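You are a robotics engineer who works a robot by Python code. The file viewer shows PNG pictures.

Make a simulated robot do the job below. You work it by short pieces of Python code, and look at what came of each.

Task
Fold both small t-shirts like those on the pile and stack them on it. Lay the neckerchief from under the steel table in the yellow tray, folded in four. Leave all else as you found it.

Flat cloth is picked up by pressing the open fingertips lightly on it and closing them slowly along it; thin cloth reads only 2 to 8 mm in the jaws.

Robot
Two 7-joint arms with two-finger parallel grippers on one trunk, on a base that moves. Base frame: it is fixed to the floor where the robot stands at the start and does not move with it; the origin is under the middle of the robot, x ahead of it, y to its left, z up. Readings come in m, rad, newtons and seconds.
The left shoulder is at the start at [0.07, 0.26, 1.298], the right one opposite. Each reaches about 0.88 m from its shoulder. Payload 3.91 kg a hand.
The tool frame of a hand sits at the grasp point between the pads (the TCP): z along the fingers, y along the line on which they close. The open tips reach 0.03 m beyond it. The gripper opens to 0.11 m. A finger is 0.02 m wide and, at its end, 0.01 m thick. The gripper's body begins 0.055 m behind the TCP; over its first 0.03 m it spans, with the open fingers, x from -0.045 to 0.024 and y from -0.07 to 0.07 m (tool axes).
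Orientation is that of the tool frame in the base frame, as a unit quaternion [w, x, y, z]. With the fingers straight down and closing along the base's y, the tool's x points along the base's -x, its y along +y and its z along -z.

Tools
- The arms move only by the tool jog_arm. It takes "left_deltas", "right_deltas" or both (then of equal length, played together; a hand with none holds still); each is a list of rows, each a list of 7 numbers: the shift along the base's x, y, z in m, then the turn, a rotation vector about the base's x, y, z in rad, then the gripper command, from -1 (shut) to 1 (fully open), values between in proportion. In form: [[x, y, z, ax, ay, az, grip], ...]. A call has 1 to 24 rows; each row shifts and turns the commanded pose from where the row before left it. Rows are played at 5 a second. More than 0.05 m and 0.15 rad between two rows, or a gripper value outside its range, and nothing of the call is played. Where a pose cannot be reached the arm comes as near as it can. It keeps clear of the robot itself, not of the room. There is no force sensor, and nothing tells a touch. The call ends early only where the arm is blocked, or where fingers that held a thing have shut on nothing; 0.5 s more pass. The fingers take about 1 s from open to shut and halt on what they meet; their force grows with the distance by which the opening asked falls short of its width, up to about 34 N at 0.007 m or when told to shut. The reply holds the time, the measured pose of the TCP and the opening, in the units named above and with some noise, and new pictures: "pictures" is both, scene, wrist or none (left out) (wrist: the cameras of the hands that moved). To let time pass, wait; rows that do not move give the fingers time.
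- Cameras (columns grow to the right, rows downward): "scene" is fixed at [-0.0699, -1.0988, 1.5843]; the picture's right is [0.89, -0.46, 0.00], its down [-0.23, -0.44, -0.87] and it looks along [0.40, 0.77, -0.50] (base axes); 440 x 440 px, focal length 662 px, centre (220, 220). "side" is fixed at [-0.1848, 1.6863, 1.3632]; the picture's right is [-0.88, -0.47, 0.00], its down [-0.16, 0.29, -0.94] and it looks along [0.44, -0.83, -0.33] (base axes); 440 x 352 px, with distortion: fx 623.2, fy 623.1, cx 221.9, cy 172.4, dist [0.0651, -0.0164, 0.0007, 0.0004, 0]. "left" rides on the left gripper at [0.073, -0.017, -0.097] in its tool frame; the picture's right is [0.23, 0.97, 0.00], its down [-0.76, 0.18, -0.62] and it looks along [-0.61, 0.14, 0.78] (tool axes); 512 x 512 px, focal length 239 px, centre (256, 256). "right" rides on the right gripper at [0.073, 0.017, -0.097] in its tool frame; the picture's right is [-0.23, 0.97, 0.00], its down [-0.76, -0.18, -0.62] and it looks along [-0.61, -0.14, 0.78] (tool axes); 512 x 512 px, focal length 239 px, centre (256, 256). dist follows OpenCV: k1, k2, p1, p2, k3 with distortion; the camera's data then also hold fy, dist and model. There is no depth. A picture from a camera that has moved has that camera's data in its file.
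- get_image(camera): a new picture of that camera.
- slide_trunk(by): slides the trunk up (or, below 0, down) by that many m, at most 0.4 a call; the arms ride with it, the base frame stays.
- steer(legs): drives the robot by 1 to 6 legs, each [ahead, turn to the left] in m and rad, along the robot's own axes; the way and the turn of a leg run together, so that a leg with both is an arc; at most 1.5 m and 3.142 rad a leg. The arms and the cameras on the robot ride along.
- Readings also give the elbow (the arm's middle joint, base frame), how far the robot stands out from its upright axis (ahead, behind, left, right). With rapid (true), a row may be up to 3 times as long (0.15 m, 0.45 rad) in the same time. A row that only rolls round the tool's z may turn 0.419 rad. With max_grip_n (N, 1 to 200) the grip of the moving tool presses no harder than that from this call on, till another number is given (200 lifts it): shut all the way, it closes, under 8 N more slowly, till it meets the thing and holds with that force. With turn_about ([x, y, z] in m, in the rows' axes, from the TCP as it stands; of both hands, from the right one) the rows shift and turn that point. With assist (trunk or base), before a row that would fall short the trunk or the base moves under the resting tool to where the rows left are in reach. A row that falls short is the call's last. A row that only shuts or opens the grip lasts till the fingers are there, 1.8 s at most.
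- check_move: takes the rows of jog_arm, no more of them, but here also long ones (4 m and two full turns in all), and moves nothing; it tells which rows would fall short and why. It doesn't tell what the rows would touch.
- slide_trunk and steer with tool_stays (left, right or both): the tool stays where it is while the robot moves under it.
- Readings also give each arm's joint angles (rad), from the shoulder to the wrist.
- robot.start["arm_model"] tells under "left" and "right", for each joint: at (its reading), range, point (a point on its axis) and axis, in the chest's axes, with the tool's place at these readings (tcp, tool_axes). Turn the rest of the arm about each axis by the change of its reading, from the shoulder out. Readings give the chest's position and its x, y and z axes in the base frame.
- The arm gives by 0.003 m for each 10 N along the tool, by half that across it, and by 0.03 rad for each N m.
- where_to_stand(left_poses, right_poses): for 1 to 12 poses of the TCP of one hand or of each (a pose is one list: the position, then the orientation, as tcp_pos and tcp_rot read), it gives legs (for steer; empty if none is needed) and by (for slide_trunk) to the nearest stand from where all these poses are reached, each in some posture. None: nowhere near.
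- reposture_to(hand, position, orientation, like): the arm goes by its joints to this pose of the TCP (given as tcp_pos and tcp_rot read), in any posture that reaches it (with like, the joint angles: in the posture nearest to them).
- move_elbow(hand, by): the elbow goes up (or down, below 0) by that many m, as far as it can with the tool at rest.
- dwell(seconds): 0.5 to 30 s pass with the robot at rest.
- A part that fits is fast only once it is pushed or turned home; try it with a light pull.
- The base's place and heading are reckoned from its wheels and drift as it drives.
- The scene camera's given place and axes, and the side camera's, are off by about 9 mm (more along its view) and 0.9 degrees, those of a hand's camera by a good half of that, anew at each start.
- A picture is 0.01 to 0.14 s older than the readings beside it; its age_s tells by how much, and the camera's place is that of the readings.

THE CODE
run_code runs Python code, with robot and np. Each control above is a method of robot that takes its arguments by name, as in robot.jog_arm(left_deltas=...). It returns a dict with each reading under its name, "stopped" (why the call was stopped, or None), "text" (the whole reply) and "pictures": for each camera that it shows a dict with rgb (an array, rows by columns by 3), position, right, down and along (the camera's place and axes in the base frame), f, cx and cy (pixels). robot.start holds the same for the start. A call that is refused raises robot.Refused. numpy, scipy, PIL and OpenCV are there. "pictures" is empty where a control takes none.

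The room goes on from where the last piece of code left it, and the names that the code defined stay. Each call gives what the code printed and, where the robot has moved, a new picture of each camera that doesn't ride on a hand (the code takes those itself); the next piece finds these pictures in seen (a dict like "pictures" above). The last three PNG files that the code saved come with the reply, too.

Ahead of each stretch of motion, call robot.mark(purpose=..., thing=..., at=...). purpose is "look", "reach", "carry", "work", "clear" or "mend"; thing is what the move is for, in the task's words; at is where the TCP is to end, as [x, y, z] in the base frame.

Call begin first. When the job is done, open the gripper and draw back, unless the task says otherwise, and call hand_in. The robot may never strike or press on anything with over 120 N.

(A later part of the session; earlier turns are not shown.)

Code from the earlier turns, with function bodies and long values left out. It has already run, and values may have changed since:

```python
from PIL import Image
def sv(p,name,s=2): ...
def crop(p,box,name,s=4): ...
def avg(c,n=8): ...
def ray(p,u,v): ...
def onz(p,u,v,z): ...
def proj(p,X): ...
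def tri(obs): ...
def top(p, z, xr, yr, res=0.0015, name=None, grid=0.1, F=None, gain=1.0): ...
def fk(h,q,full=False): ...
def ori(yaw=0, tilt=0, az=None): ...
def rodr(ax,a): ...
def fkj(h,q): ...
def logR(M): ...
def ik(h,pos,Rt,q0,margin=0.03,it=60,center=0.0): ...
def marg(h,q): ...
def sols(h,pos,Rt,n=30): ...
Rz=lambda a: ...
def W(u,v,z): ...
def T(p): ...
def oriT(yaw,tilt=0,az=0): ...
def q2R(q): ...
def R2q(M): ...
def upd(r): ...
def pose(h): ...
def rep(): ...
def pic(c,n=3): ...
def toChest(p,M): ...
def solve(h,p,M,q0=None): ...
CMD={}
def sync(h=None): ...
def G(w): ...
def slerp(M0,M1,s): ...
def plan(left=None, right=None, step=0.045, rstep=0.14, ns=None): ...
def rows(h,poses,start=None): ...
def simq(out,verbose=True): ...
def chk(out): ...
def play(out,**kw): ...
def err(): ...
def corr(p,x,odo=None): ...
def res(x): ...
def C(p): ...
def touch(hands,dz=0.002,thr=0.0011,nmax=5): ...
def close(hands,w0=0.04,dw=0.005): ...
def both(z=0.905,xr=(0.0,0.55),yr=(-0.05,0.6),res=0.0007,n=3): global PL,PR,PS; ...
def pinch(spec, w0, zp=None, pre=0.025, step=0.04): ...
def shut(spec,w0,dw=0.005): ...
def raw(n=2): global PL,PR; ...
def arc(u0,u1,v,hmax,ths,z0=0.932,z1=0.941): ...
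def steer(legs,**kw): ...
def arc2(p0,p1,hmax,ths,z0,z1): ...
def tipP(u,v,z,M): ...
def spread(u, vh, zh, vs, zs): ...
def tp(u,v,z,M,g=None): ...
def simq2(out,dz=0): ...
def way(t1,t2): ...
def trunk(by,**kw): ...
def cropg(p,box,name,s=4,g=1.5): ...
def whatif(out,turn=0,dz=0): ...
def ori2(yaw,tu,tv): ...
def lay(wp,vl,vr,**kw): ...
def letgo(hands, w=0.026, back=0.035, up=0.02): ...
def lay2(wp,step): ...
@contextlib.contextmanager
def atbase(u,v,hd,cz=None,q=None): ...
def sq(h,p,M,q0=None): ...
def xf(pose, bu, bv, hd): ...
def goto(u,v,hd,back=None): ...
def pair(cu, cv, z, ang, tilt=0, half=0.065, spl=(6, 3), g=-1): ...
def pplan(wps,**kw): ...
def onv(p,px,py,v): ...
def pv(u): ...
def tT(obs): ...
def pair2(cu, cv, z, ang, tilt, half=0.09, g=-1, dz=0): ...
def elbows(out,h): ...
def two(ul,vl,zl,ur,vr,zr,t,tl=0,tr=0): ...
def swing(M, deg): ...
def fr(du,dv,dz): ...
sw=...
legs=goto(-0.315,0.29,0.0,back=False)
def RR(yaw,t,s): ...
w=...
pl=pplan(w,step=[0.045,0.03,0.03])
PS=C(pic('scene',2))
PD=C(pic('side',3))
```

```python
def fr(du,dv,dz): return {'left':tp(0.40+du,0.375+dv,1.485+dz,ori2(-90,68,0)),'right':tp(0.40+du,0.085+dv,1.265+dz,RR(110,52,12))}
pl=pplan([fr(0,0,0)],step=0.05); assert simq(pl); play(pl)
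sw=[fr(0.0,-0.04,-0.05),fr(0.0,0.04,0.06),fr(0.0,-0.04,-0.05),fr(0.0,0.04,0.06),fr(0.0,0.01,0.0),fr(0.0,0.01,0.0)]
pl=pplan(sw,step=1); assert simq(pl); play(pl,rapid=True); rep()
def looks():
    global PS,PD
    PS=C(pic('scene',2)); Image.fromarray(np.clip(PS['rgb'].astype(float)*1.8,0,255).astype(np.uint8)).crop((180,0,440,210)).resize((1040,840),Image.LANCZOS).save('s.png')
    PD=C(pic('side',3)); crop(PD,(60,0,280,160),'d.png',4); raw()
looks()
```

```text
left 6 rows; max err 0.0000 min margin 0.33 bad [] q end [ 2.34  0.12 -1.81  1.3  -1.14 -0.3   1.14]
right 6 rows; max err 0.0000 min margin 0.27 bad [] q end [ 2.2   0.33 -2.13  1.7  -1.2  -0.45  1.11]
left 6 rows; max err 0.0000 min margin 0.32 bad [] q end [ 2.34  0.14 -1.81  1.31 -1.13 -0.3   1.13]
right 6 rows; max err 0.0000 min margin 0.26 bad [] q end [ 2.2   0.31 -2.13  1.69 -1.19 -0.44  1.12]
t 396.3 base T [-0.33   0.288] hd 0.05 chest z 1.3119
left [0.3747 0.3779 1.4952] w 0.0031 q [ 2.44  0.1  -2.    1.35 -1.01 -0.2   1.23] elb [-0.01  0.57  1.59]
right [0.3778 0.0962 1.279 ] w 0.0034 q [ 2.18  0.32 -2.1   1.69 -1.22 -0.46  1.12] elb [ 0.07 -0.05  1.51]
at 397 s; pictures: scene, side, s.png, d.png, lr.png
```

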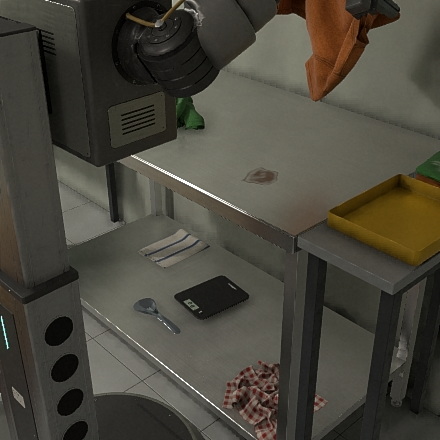

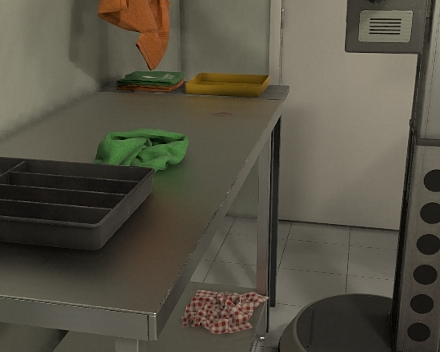

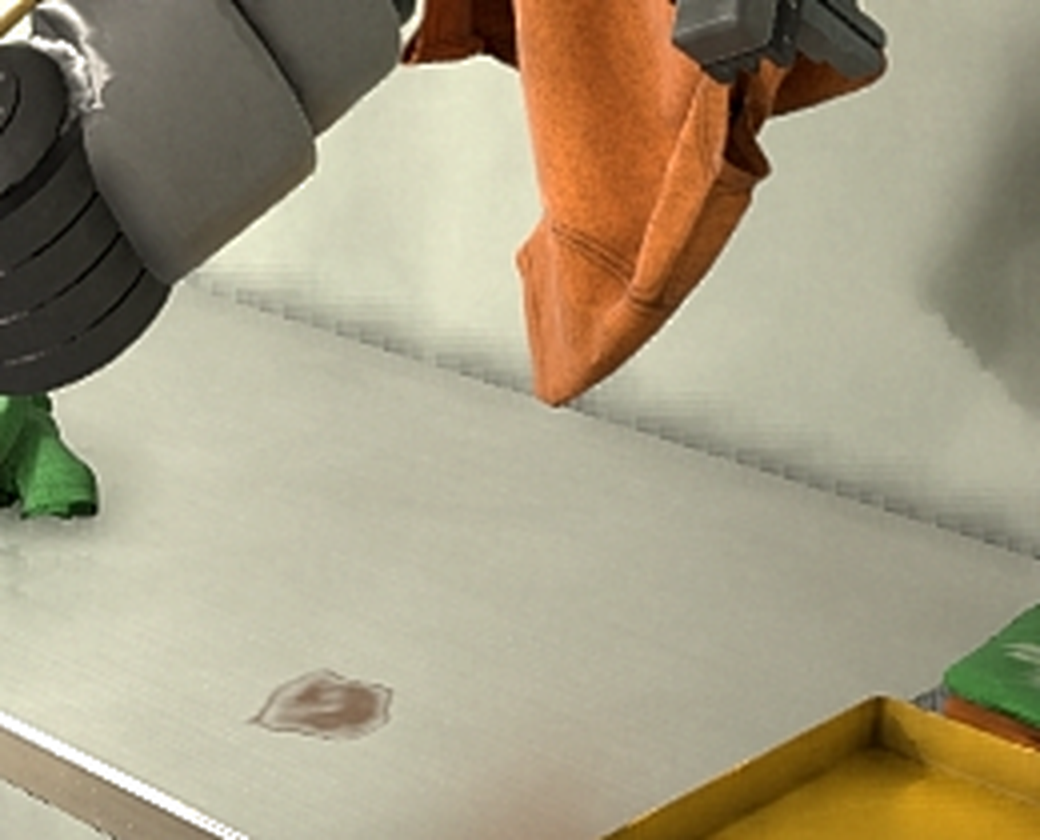

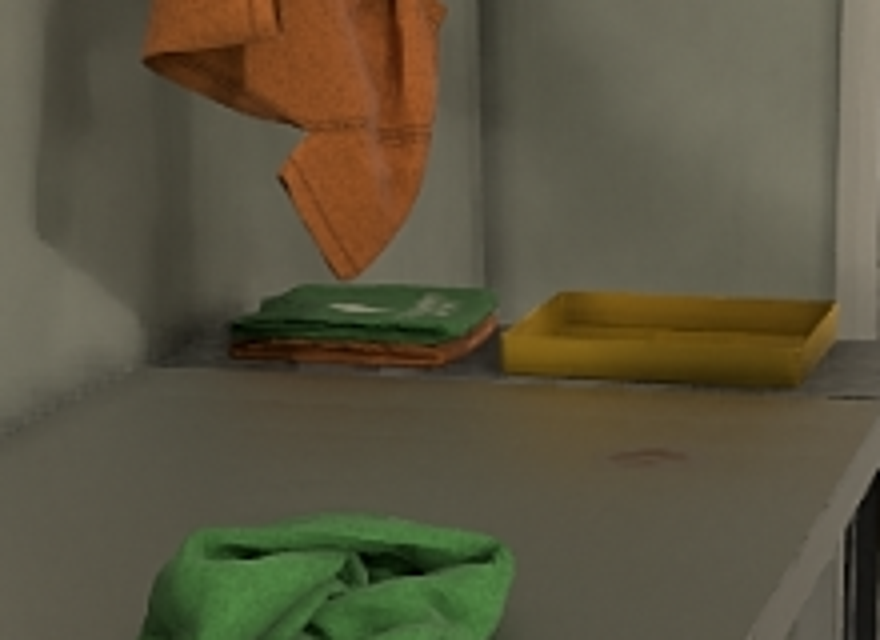

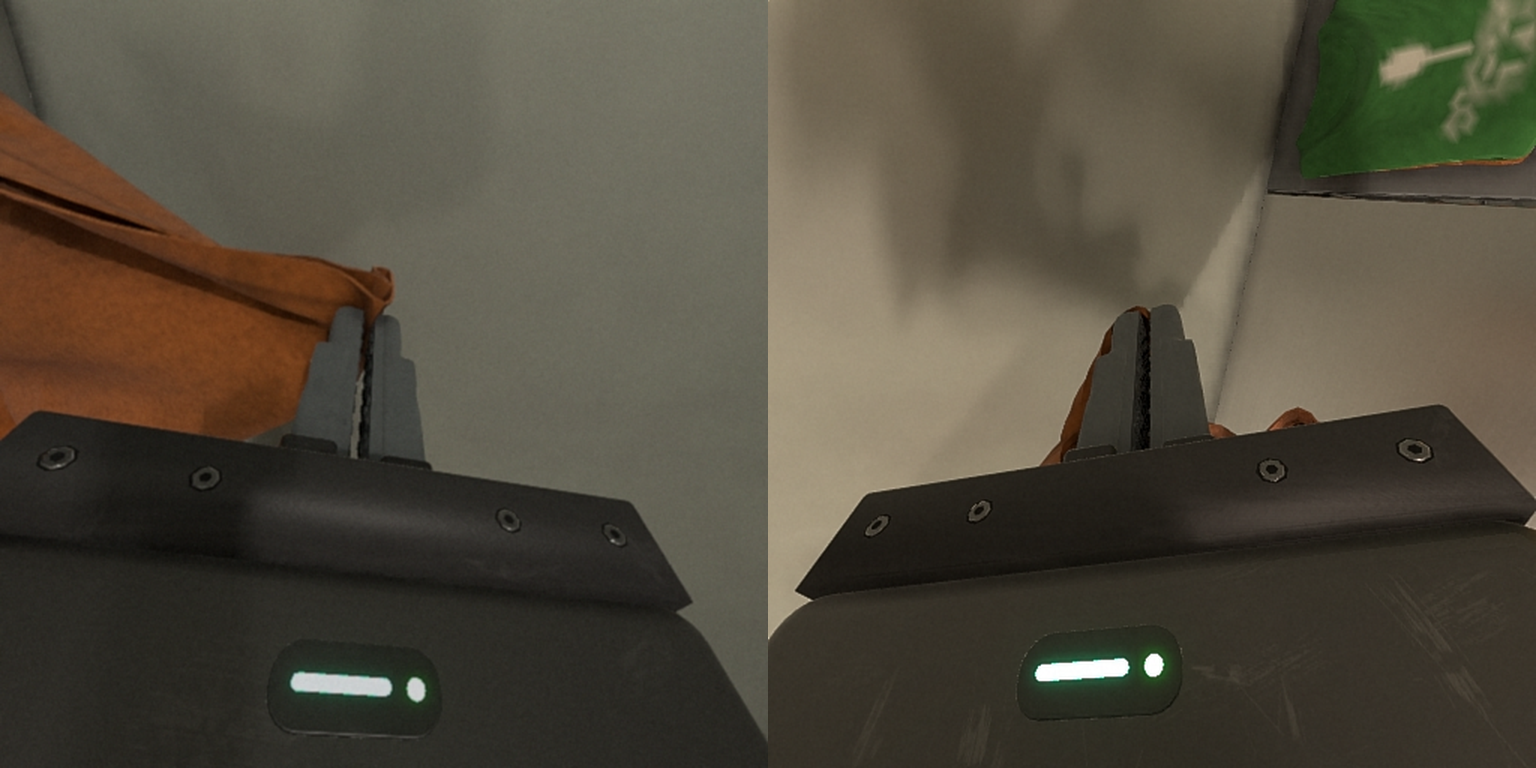

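```python
w=[{'left':tp(0.49,0.405,1.385,ori2(-90,65,0)),'right':tp(0.505,0.085,1.215,RR(110,60,10))},
   {'left':tp(0.48,0.43,1.29,ori2(-90,60,0)),'right':tp(0.475,0.09,1.165,RR(108,56,10))},
   {'left':tp(0.47,0.455,1.205,ori2(-90,55,0)),'right':tp(0.45,0.09,1.14,RR(105,52,12))}]
pl=pplan(w,step=[0.04,0.03,0.03]); assert simq(pl); play(pl); looks()
```

```text
left 11 rows; max err 0.0000 min margin 0.40 bad [] q end [ 1.74  0.32 -1.6   1.3  -0.99 -0.59  0.77]
right 11 rows; max err 0.0000 min margin 0.28 bad [] q end [ 1.75  0.38 -1.81  1.46 -1.19 -0.77  0.89]
at 402 s; pictures: scene, side, s.png, d.png, lr.png
```

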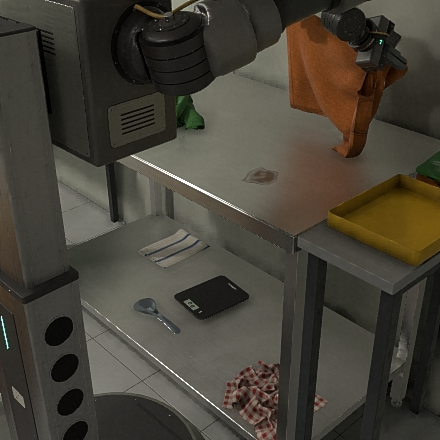

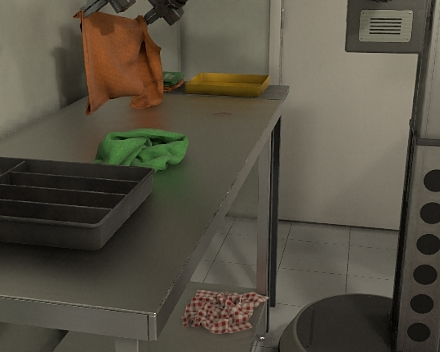

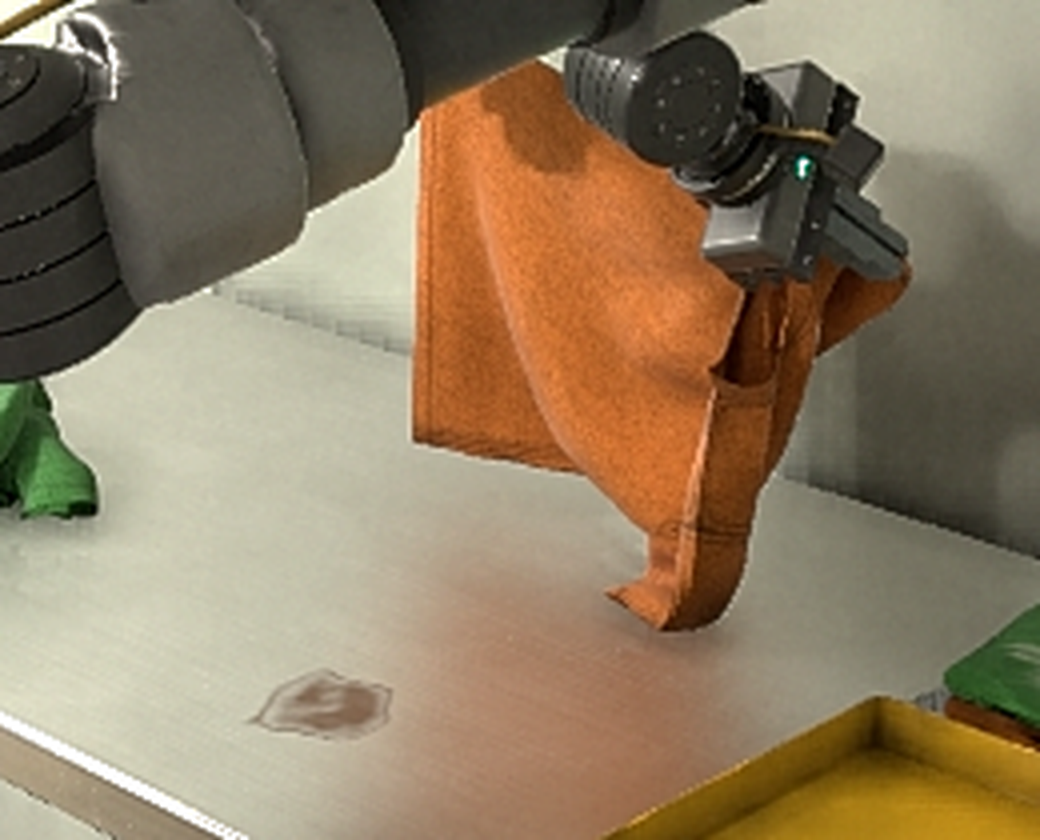

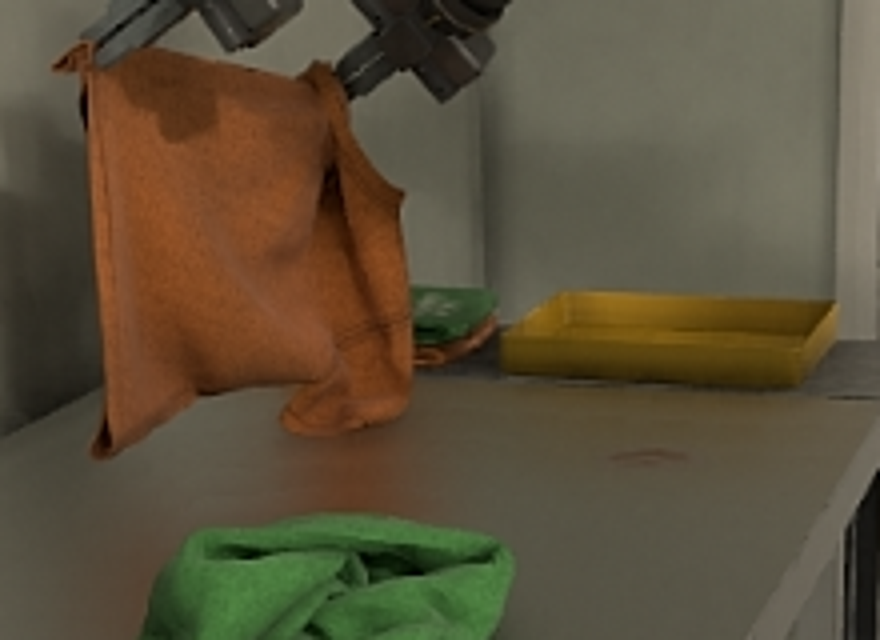

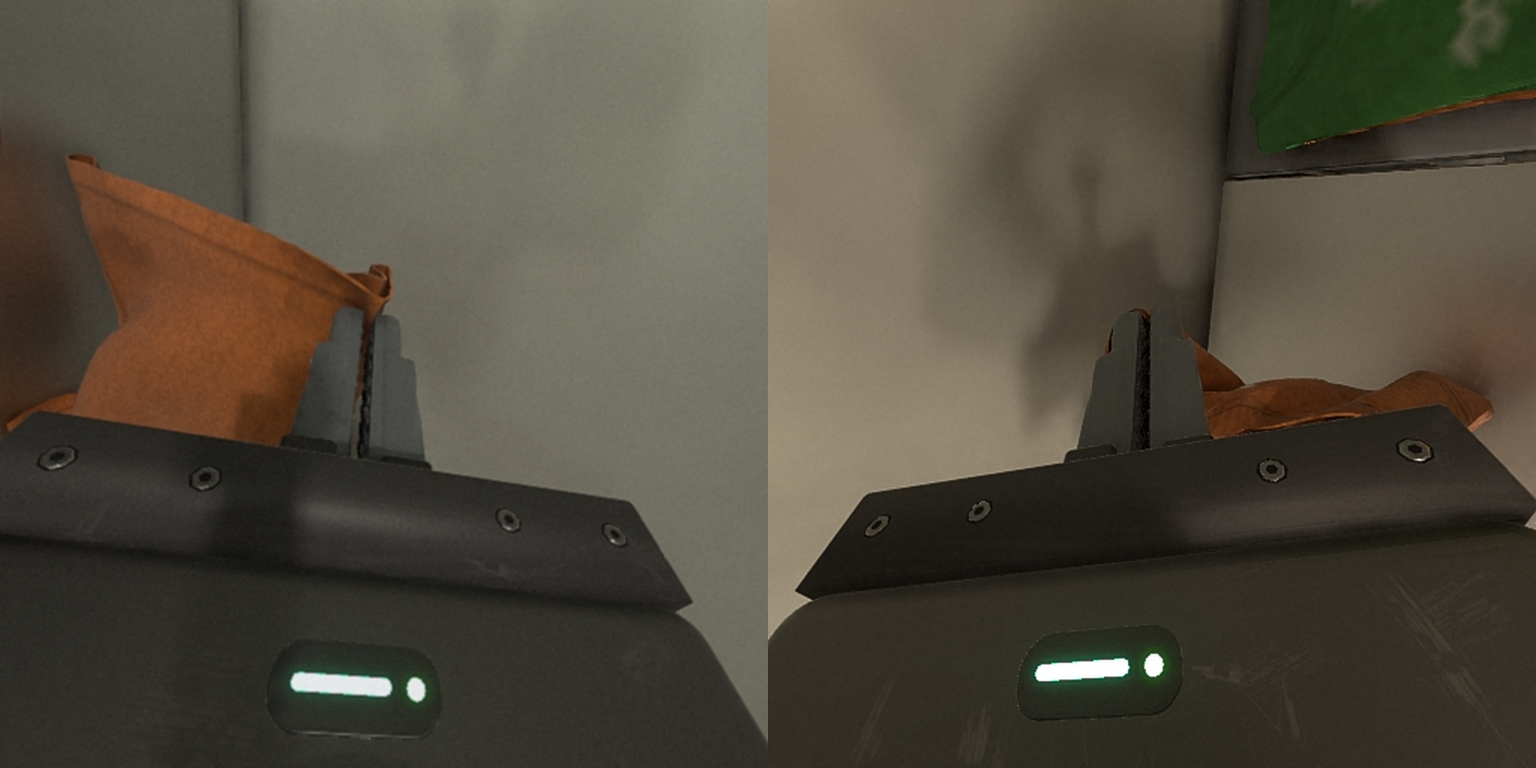

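```python
w=[{'left':tp(0.45,0.39,1.205,ori2(-90,55,0)),'right':tp(0.43,0.025,1.15,RR(110,50,12))},
   {'left':tp(0.40,0.42,1.135,ori2(-90,48,0)),'right':tp(0.375,0.055,1.10,RR(112,45,18))},
   {'left':tp(0.33,0.475,1.075,ori2(-90,40,0)),'right':tp(0.31,0.105,1.04,RR(108,36,25))}]
pl=pplan(w,step=[0.04,0.025,0.025]); assert simq(pl); play(pl); looks()
```

```text
left 11 rows; max err 0.0000 min margin 0.39 bad [] q end [ 1.8   0.4  -1.93  1.78 -1.07 -0.52  1.27]
right 11 rows; max err 0.0000 min margin 0.15 bad [] q end [ 1.91 -0.02 -2.41  1.78 -1.3  -0.42  1.69]
at 406 s; pictures: scene, side, s.png, d.png, lr.png
```

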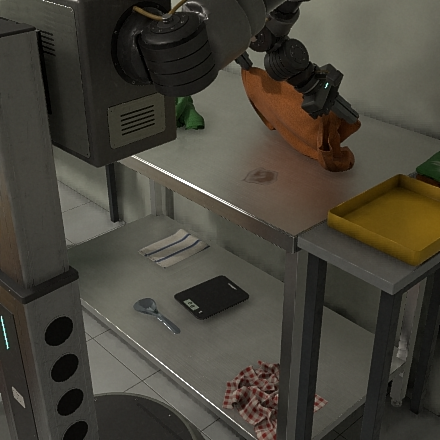

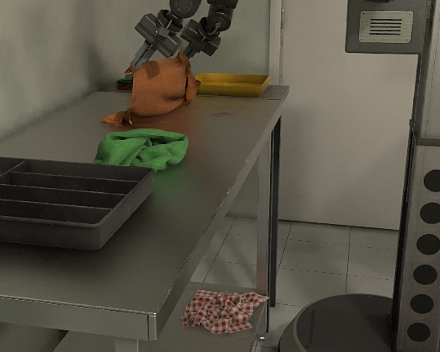

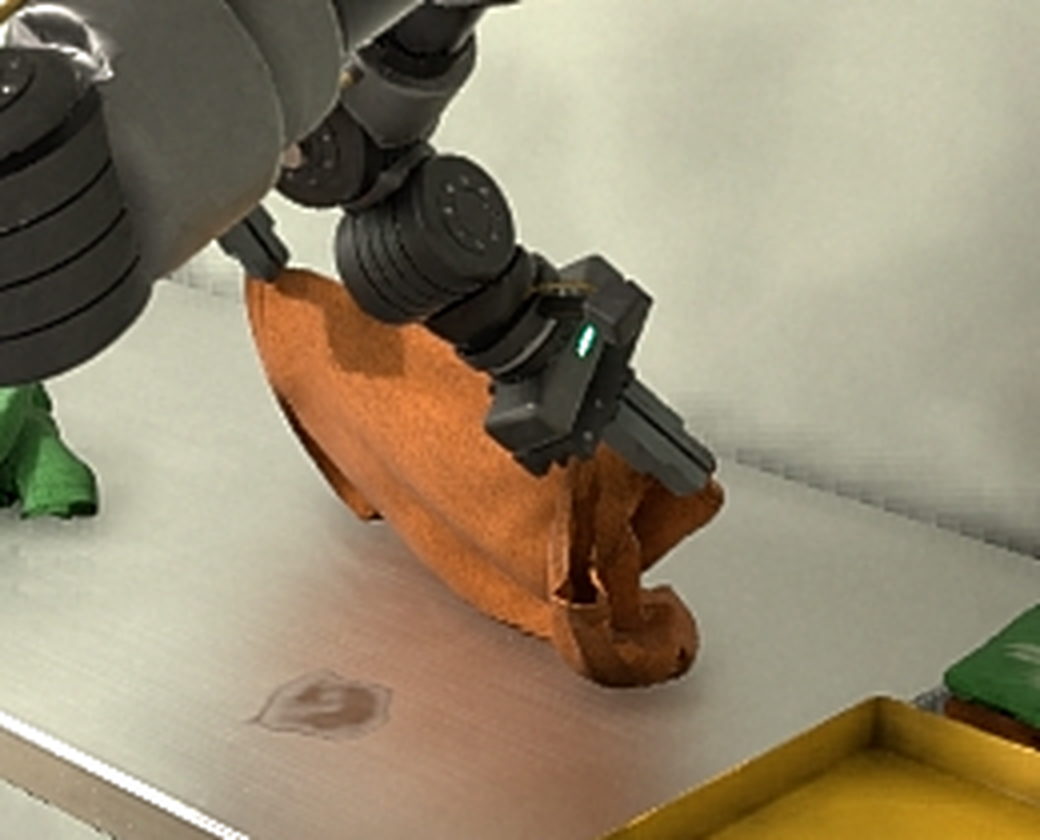

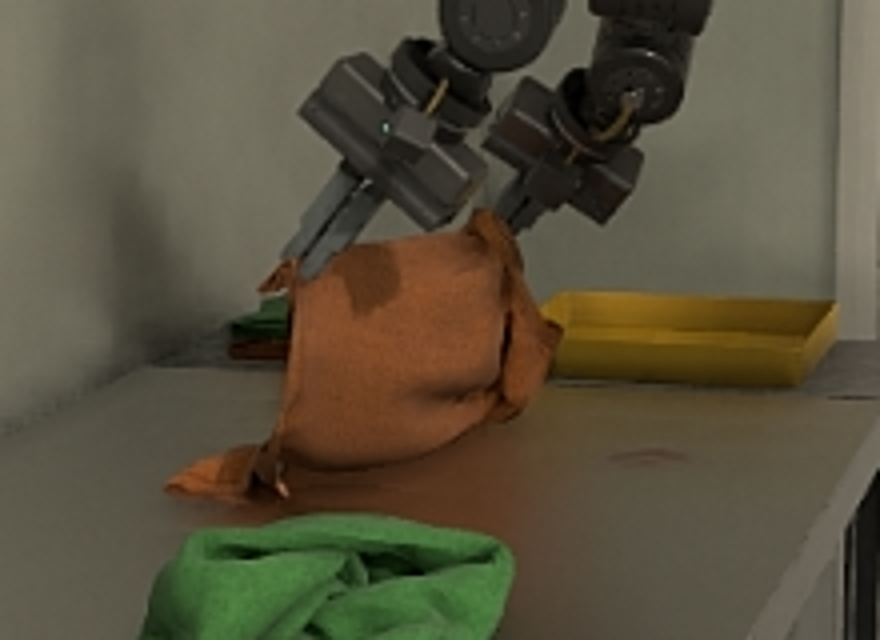

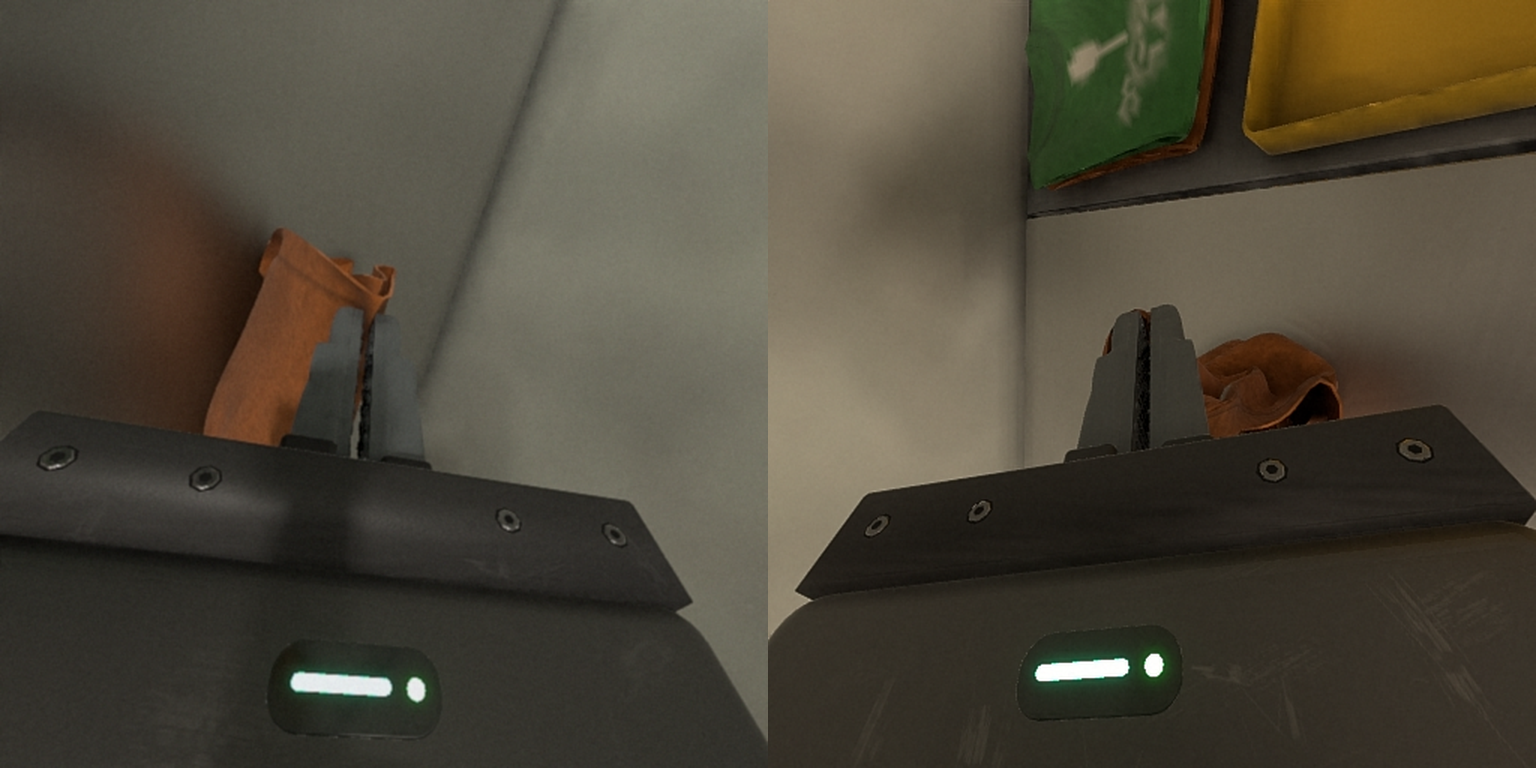

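```python
w=[{'left':tp(0.23,0.475,1.0,ori2(-90,20,0)),'right':tp(0.22,0.105,0.99,RR(100,5,25))},
   {'left':tp(0.125,0.472,0.925,ori2(-90,5,0)),'right':tp(0.14,0.10,0.945,RR(95,-25,20))}]
pl=pplan(w,step=[0.03,0.03]); assert simq(pl); play(pl); looks()
```

```text
left 9 rows; max err 0.0000 min margin 0.38 bad [] q end [ 1.67  0.36 -2.09  2.   -1.09 -0.2   1.54]
right 9 rows; max err 0.0000 min margin 0.17 bad [] q end [ 1.76  0.05 -2.39  1.51 -1.21  0.57  1.18]
at 409 s; pictures: scene, side, s.png, d.png, lr.png
```

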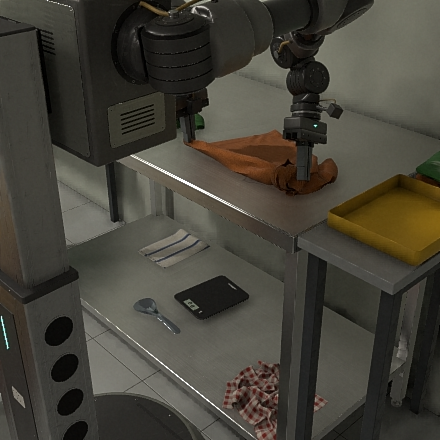

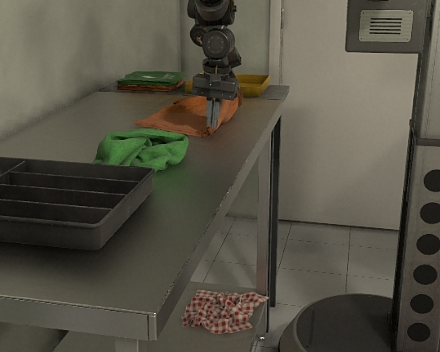

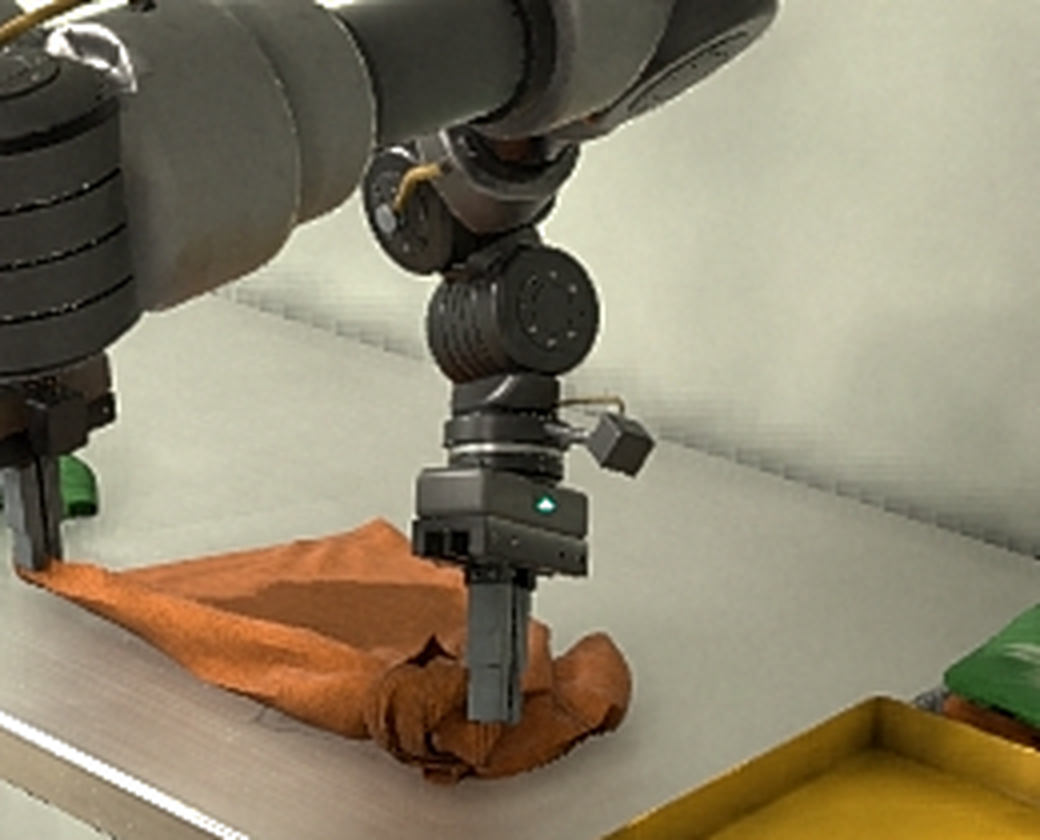

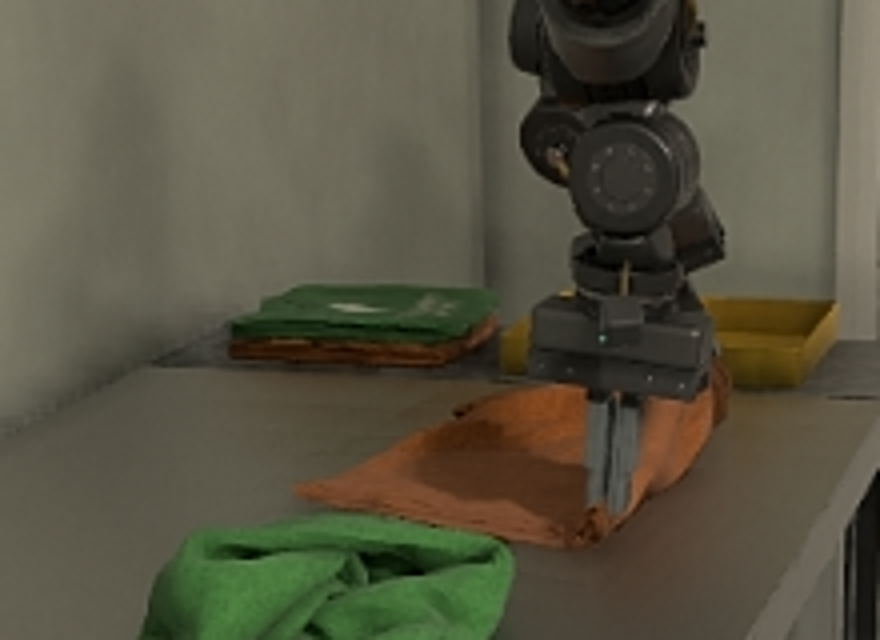

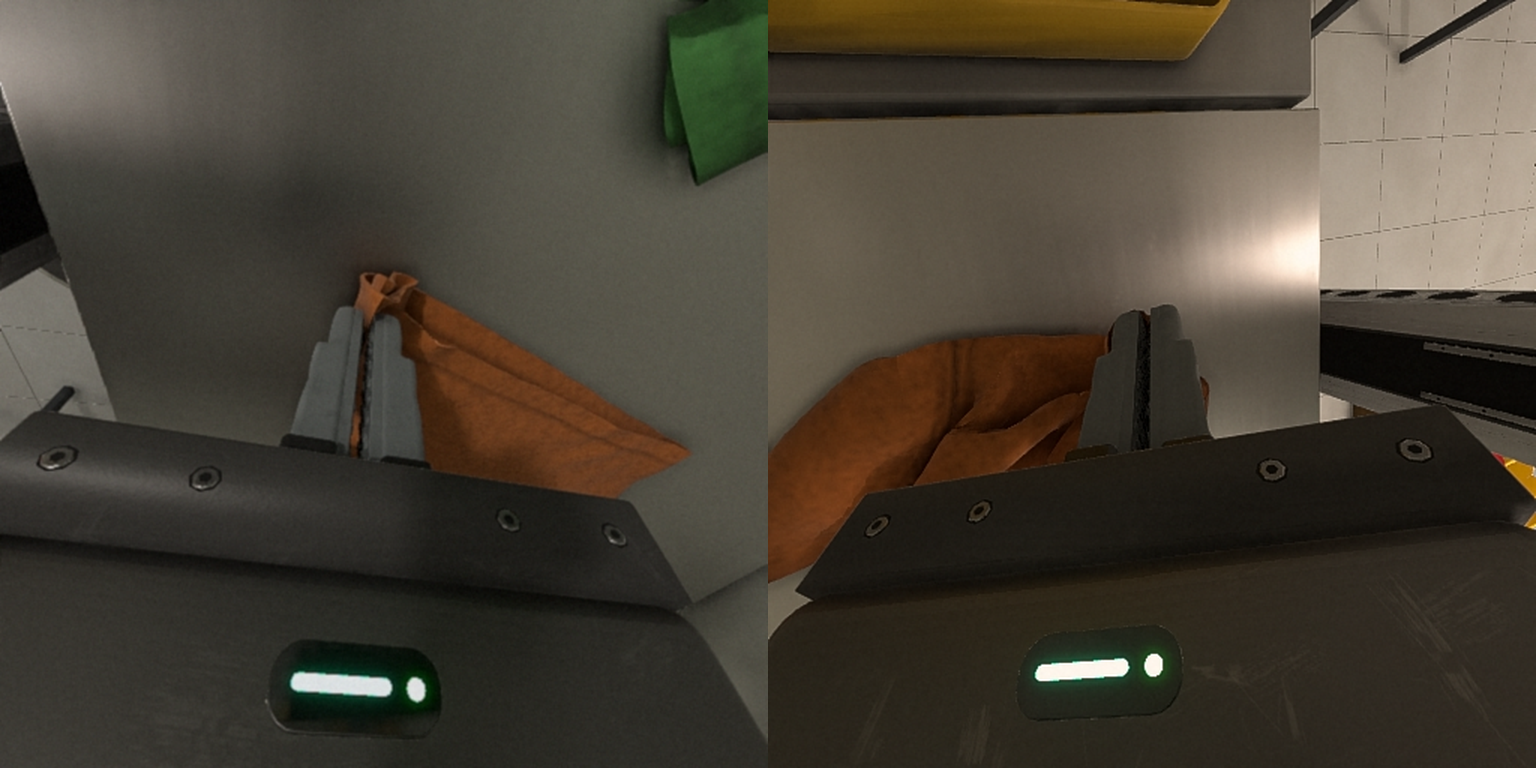

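```python
robot.mark(purpose='clear',thing='orange t-shirt',at=list(W(0.2,0.12,1.12)))
p,M,g=CMD['right']
pl=plan(right=[(None,None,G(0.035)),None,(p-M[:,2]*0.04,None,None),(W(0.2,0.13,1.12),oriT(90),G(0.04))],ns=[2,1,2,0]); assert simq(pl); play(pl)
both(0.91,(0.0,0.5),(-0.02,0.56),0.0006); crop(PS,(180,115,360,215),'l.png',6)
```

```text
right 9 rows; max err 0.0000 min margin 0.15 bad [] q end [ 2.07  0.37 -2.13  1.84 -1.11  0.35  1.47]
at 413 s; pictures: scene, side, r.png, s.png, l.png
```

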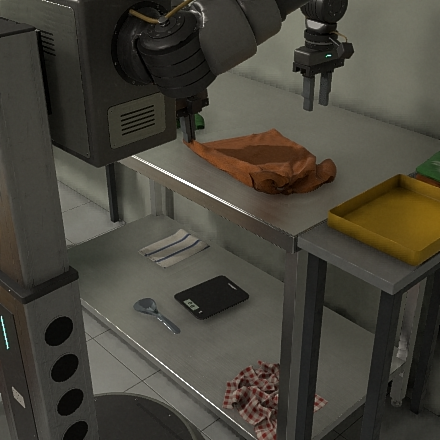

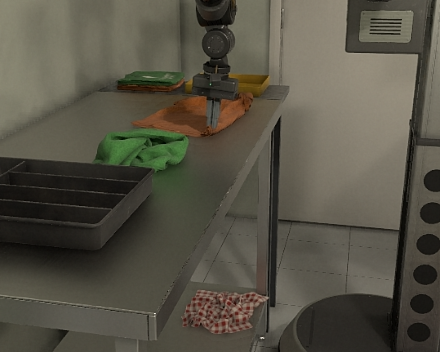

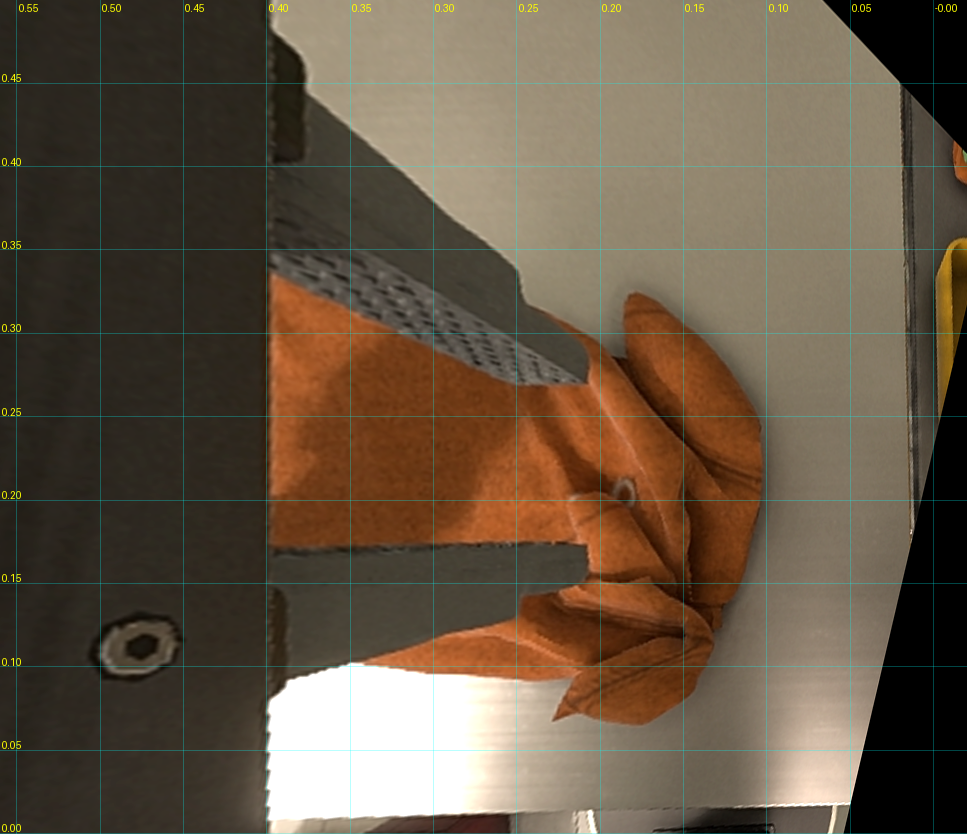

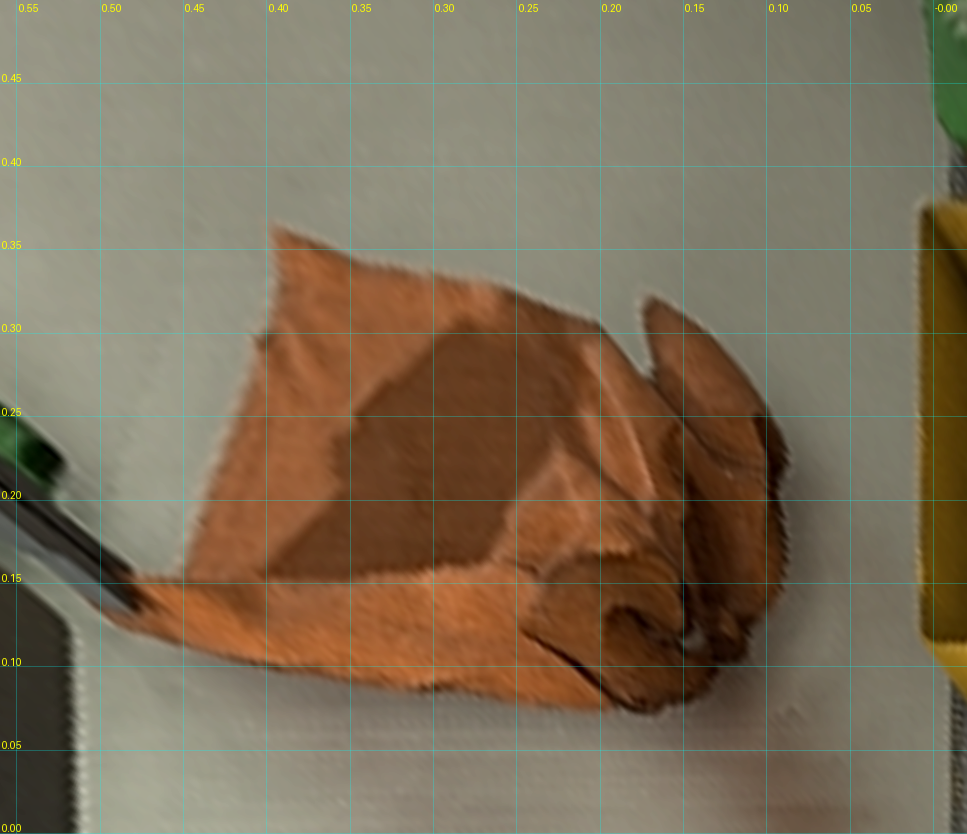

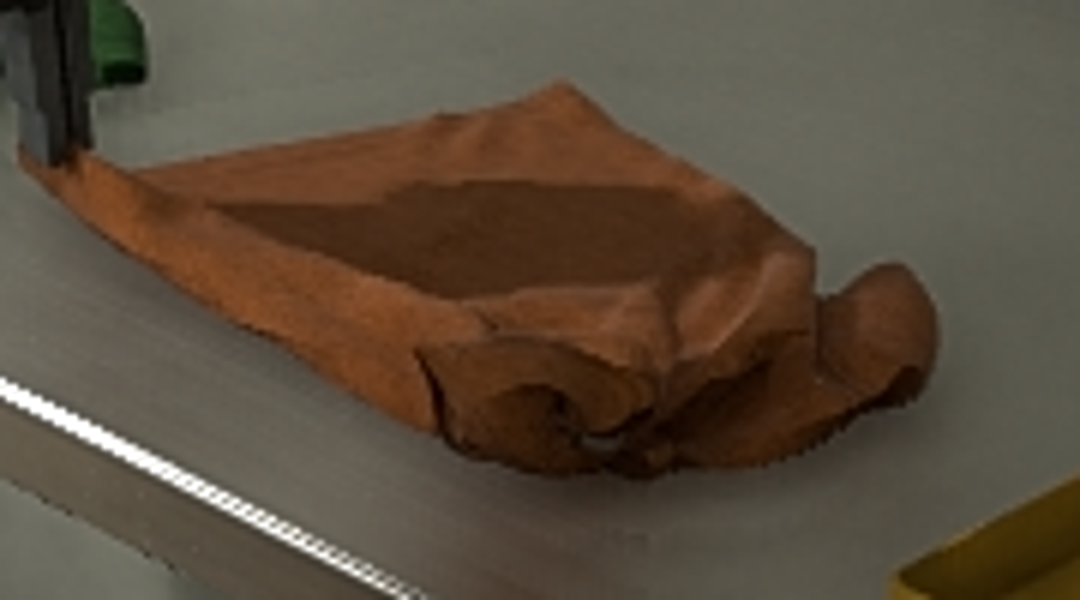

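```python
PR=C(pic('right',6)); PD=C(pic('side',6)); PS=C(pic('scene',6))
px,_=proj(PR,W(0.068,0.228,0.91)); print(px)
cropg(PR,(200,130,360,280),'r.png',6,10) if False else crop(PR,(200,130,360,280),'r.png',6)
crop(PD,(200,80,270,130),'d.png',12); crop(PS,(235,150,345,205),'s.png',10)
```

```text
[364.49746514 196.3419138 ]
at 413 s; pictures: r.png, d.png, s.png
```

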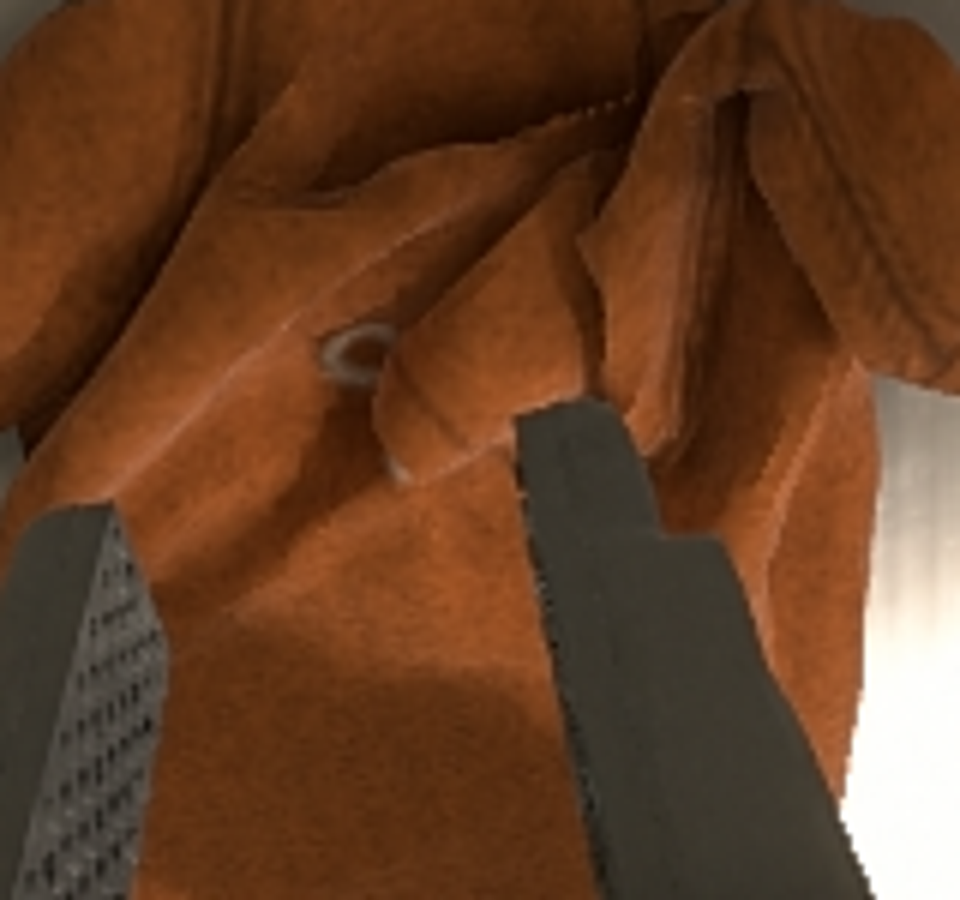

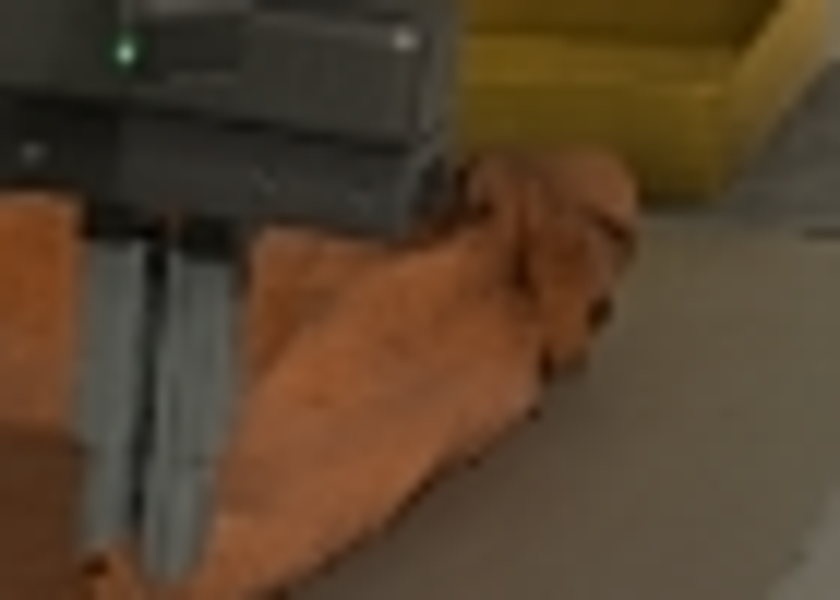

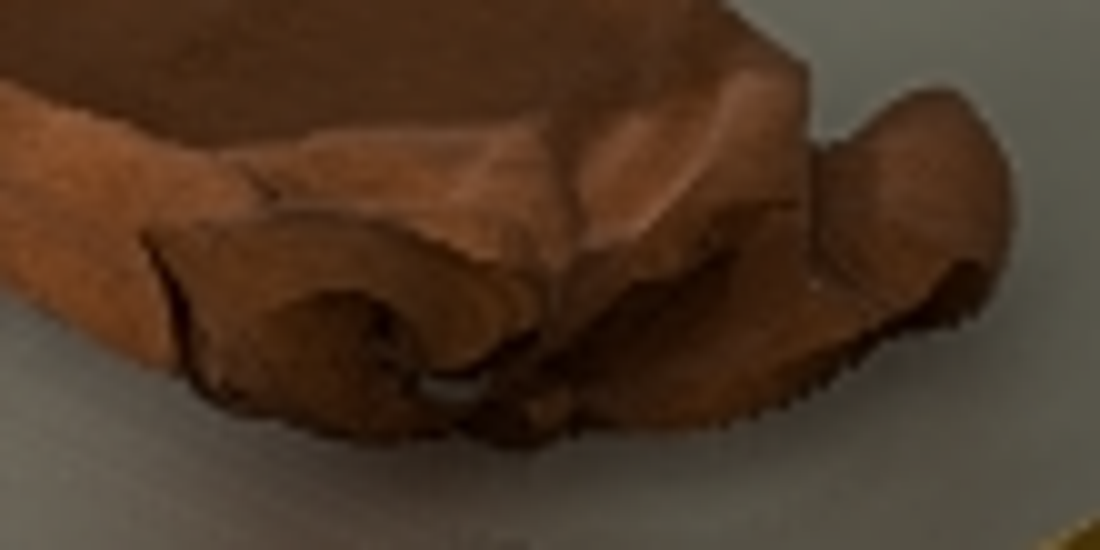

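```python
PR0=PR
def shifted(p,du,dv):
    q=dict(p); q['position']=np.array(p['position'])+W(du,dv,0)-W(0,0,0); return q
PSs=shifted(PS,0.008,0.015)
print('neck',tT([(PR,364.5,196.3),(PSs,249.5,173.3)]))
robot.mark(purpose='mend',thing='orange t-shirt',at=list(W(0.09,0.195,0.955)))
pl=plan(right=[tp(0.095,0.19,1.0,oriT(112),G(0.036))]); assert simq(pl); play(pl)
PR=C(pic('right',4)); crop(PR,(150,100,370,280),'r.png',5); raw()
```

```text
neck (array([0.08 , 0.211, 0.944]), [0.0014, 0.0014])
right 4 rows; max err 0.0000 min margin 0.37 bad [] q end [ 1.87  0.24 -2.06  2.13 -1.07  0.04  1.49]
at 415 s; pictures: scene, side, r.png, lr.png
```

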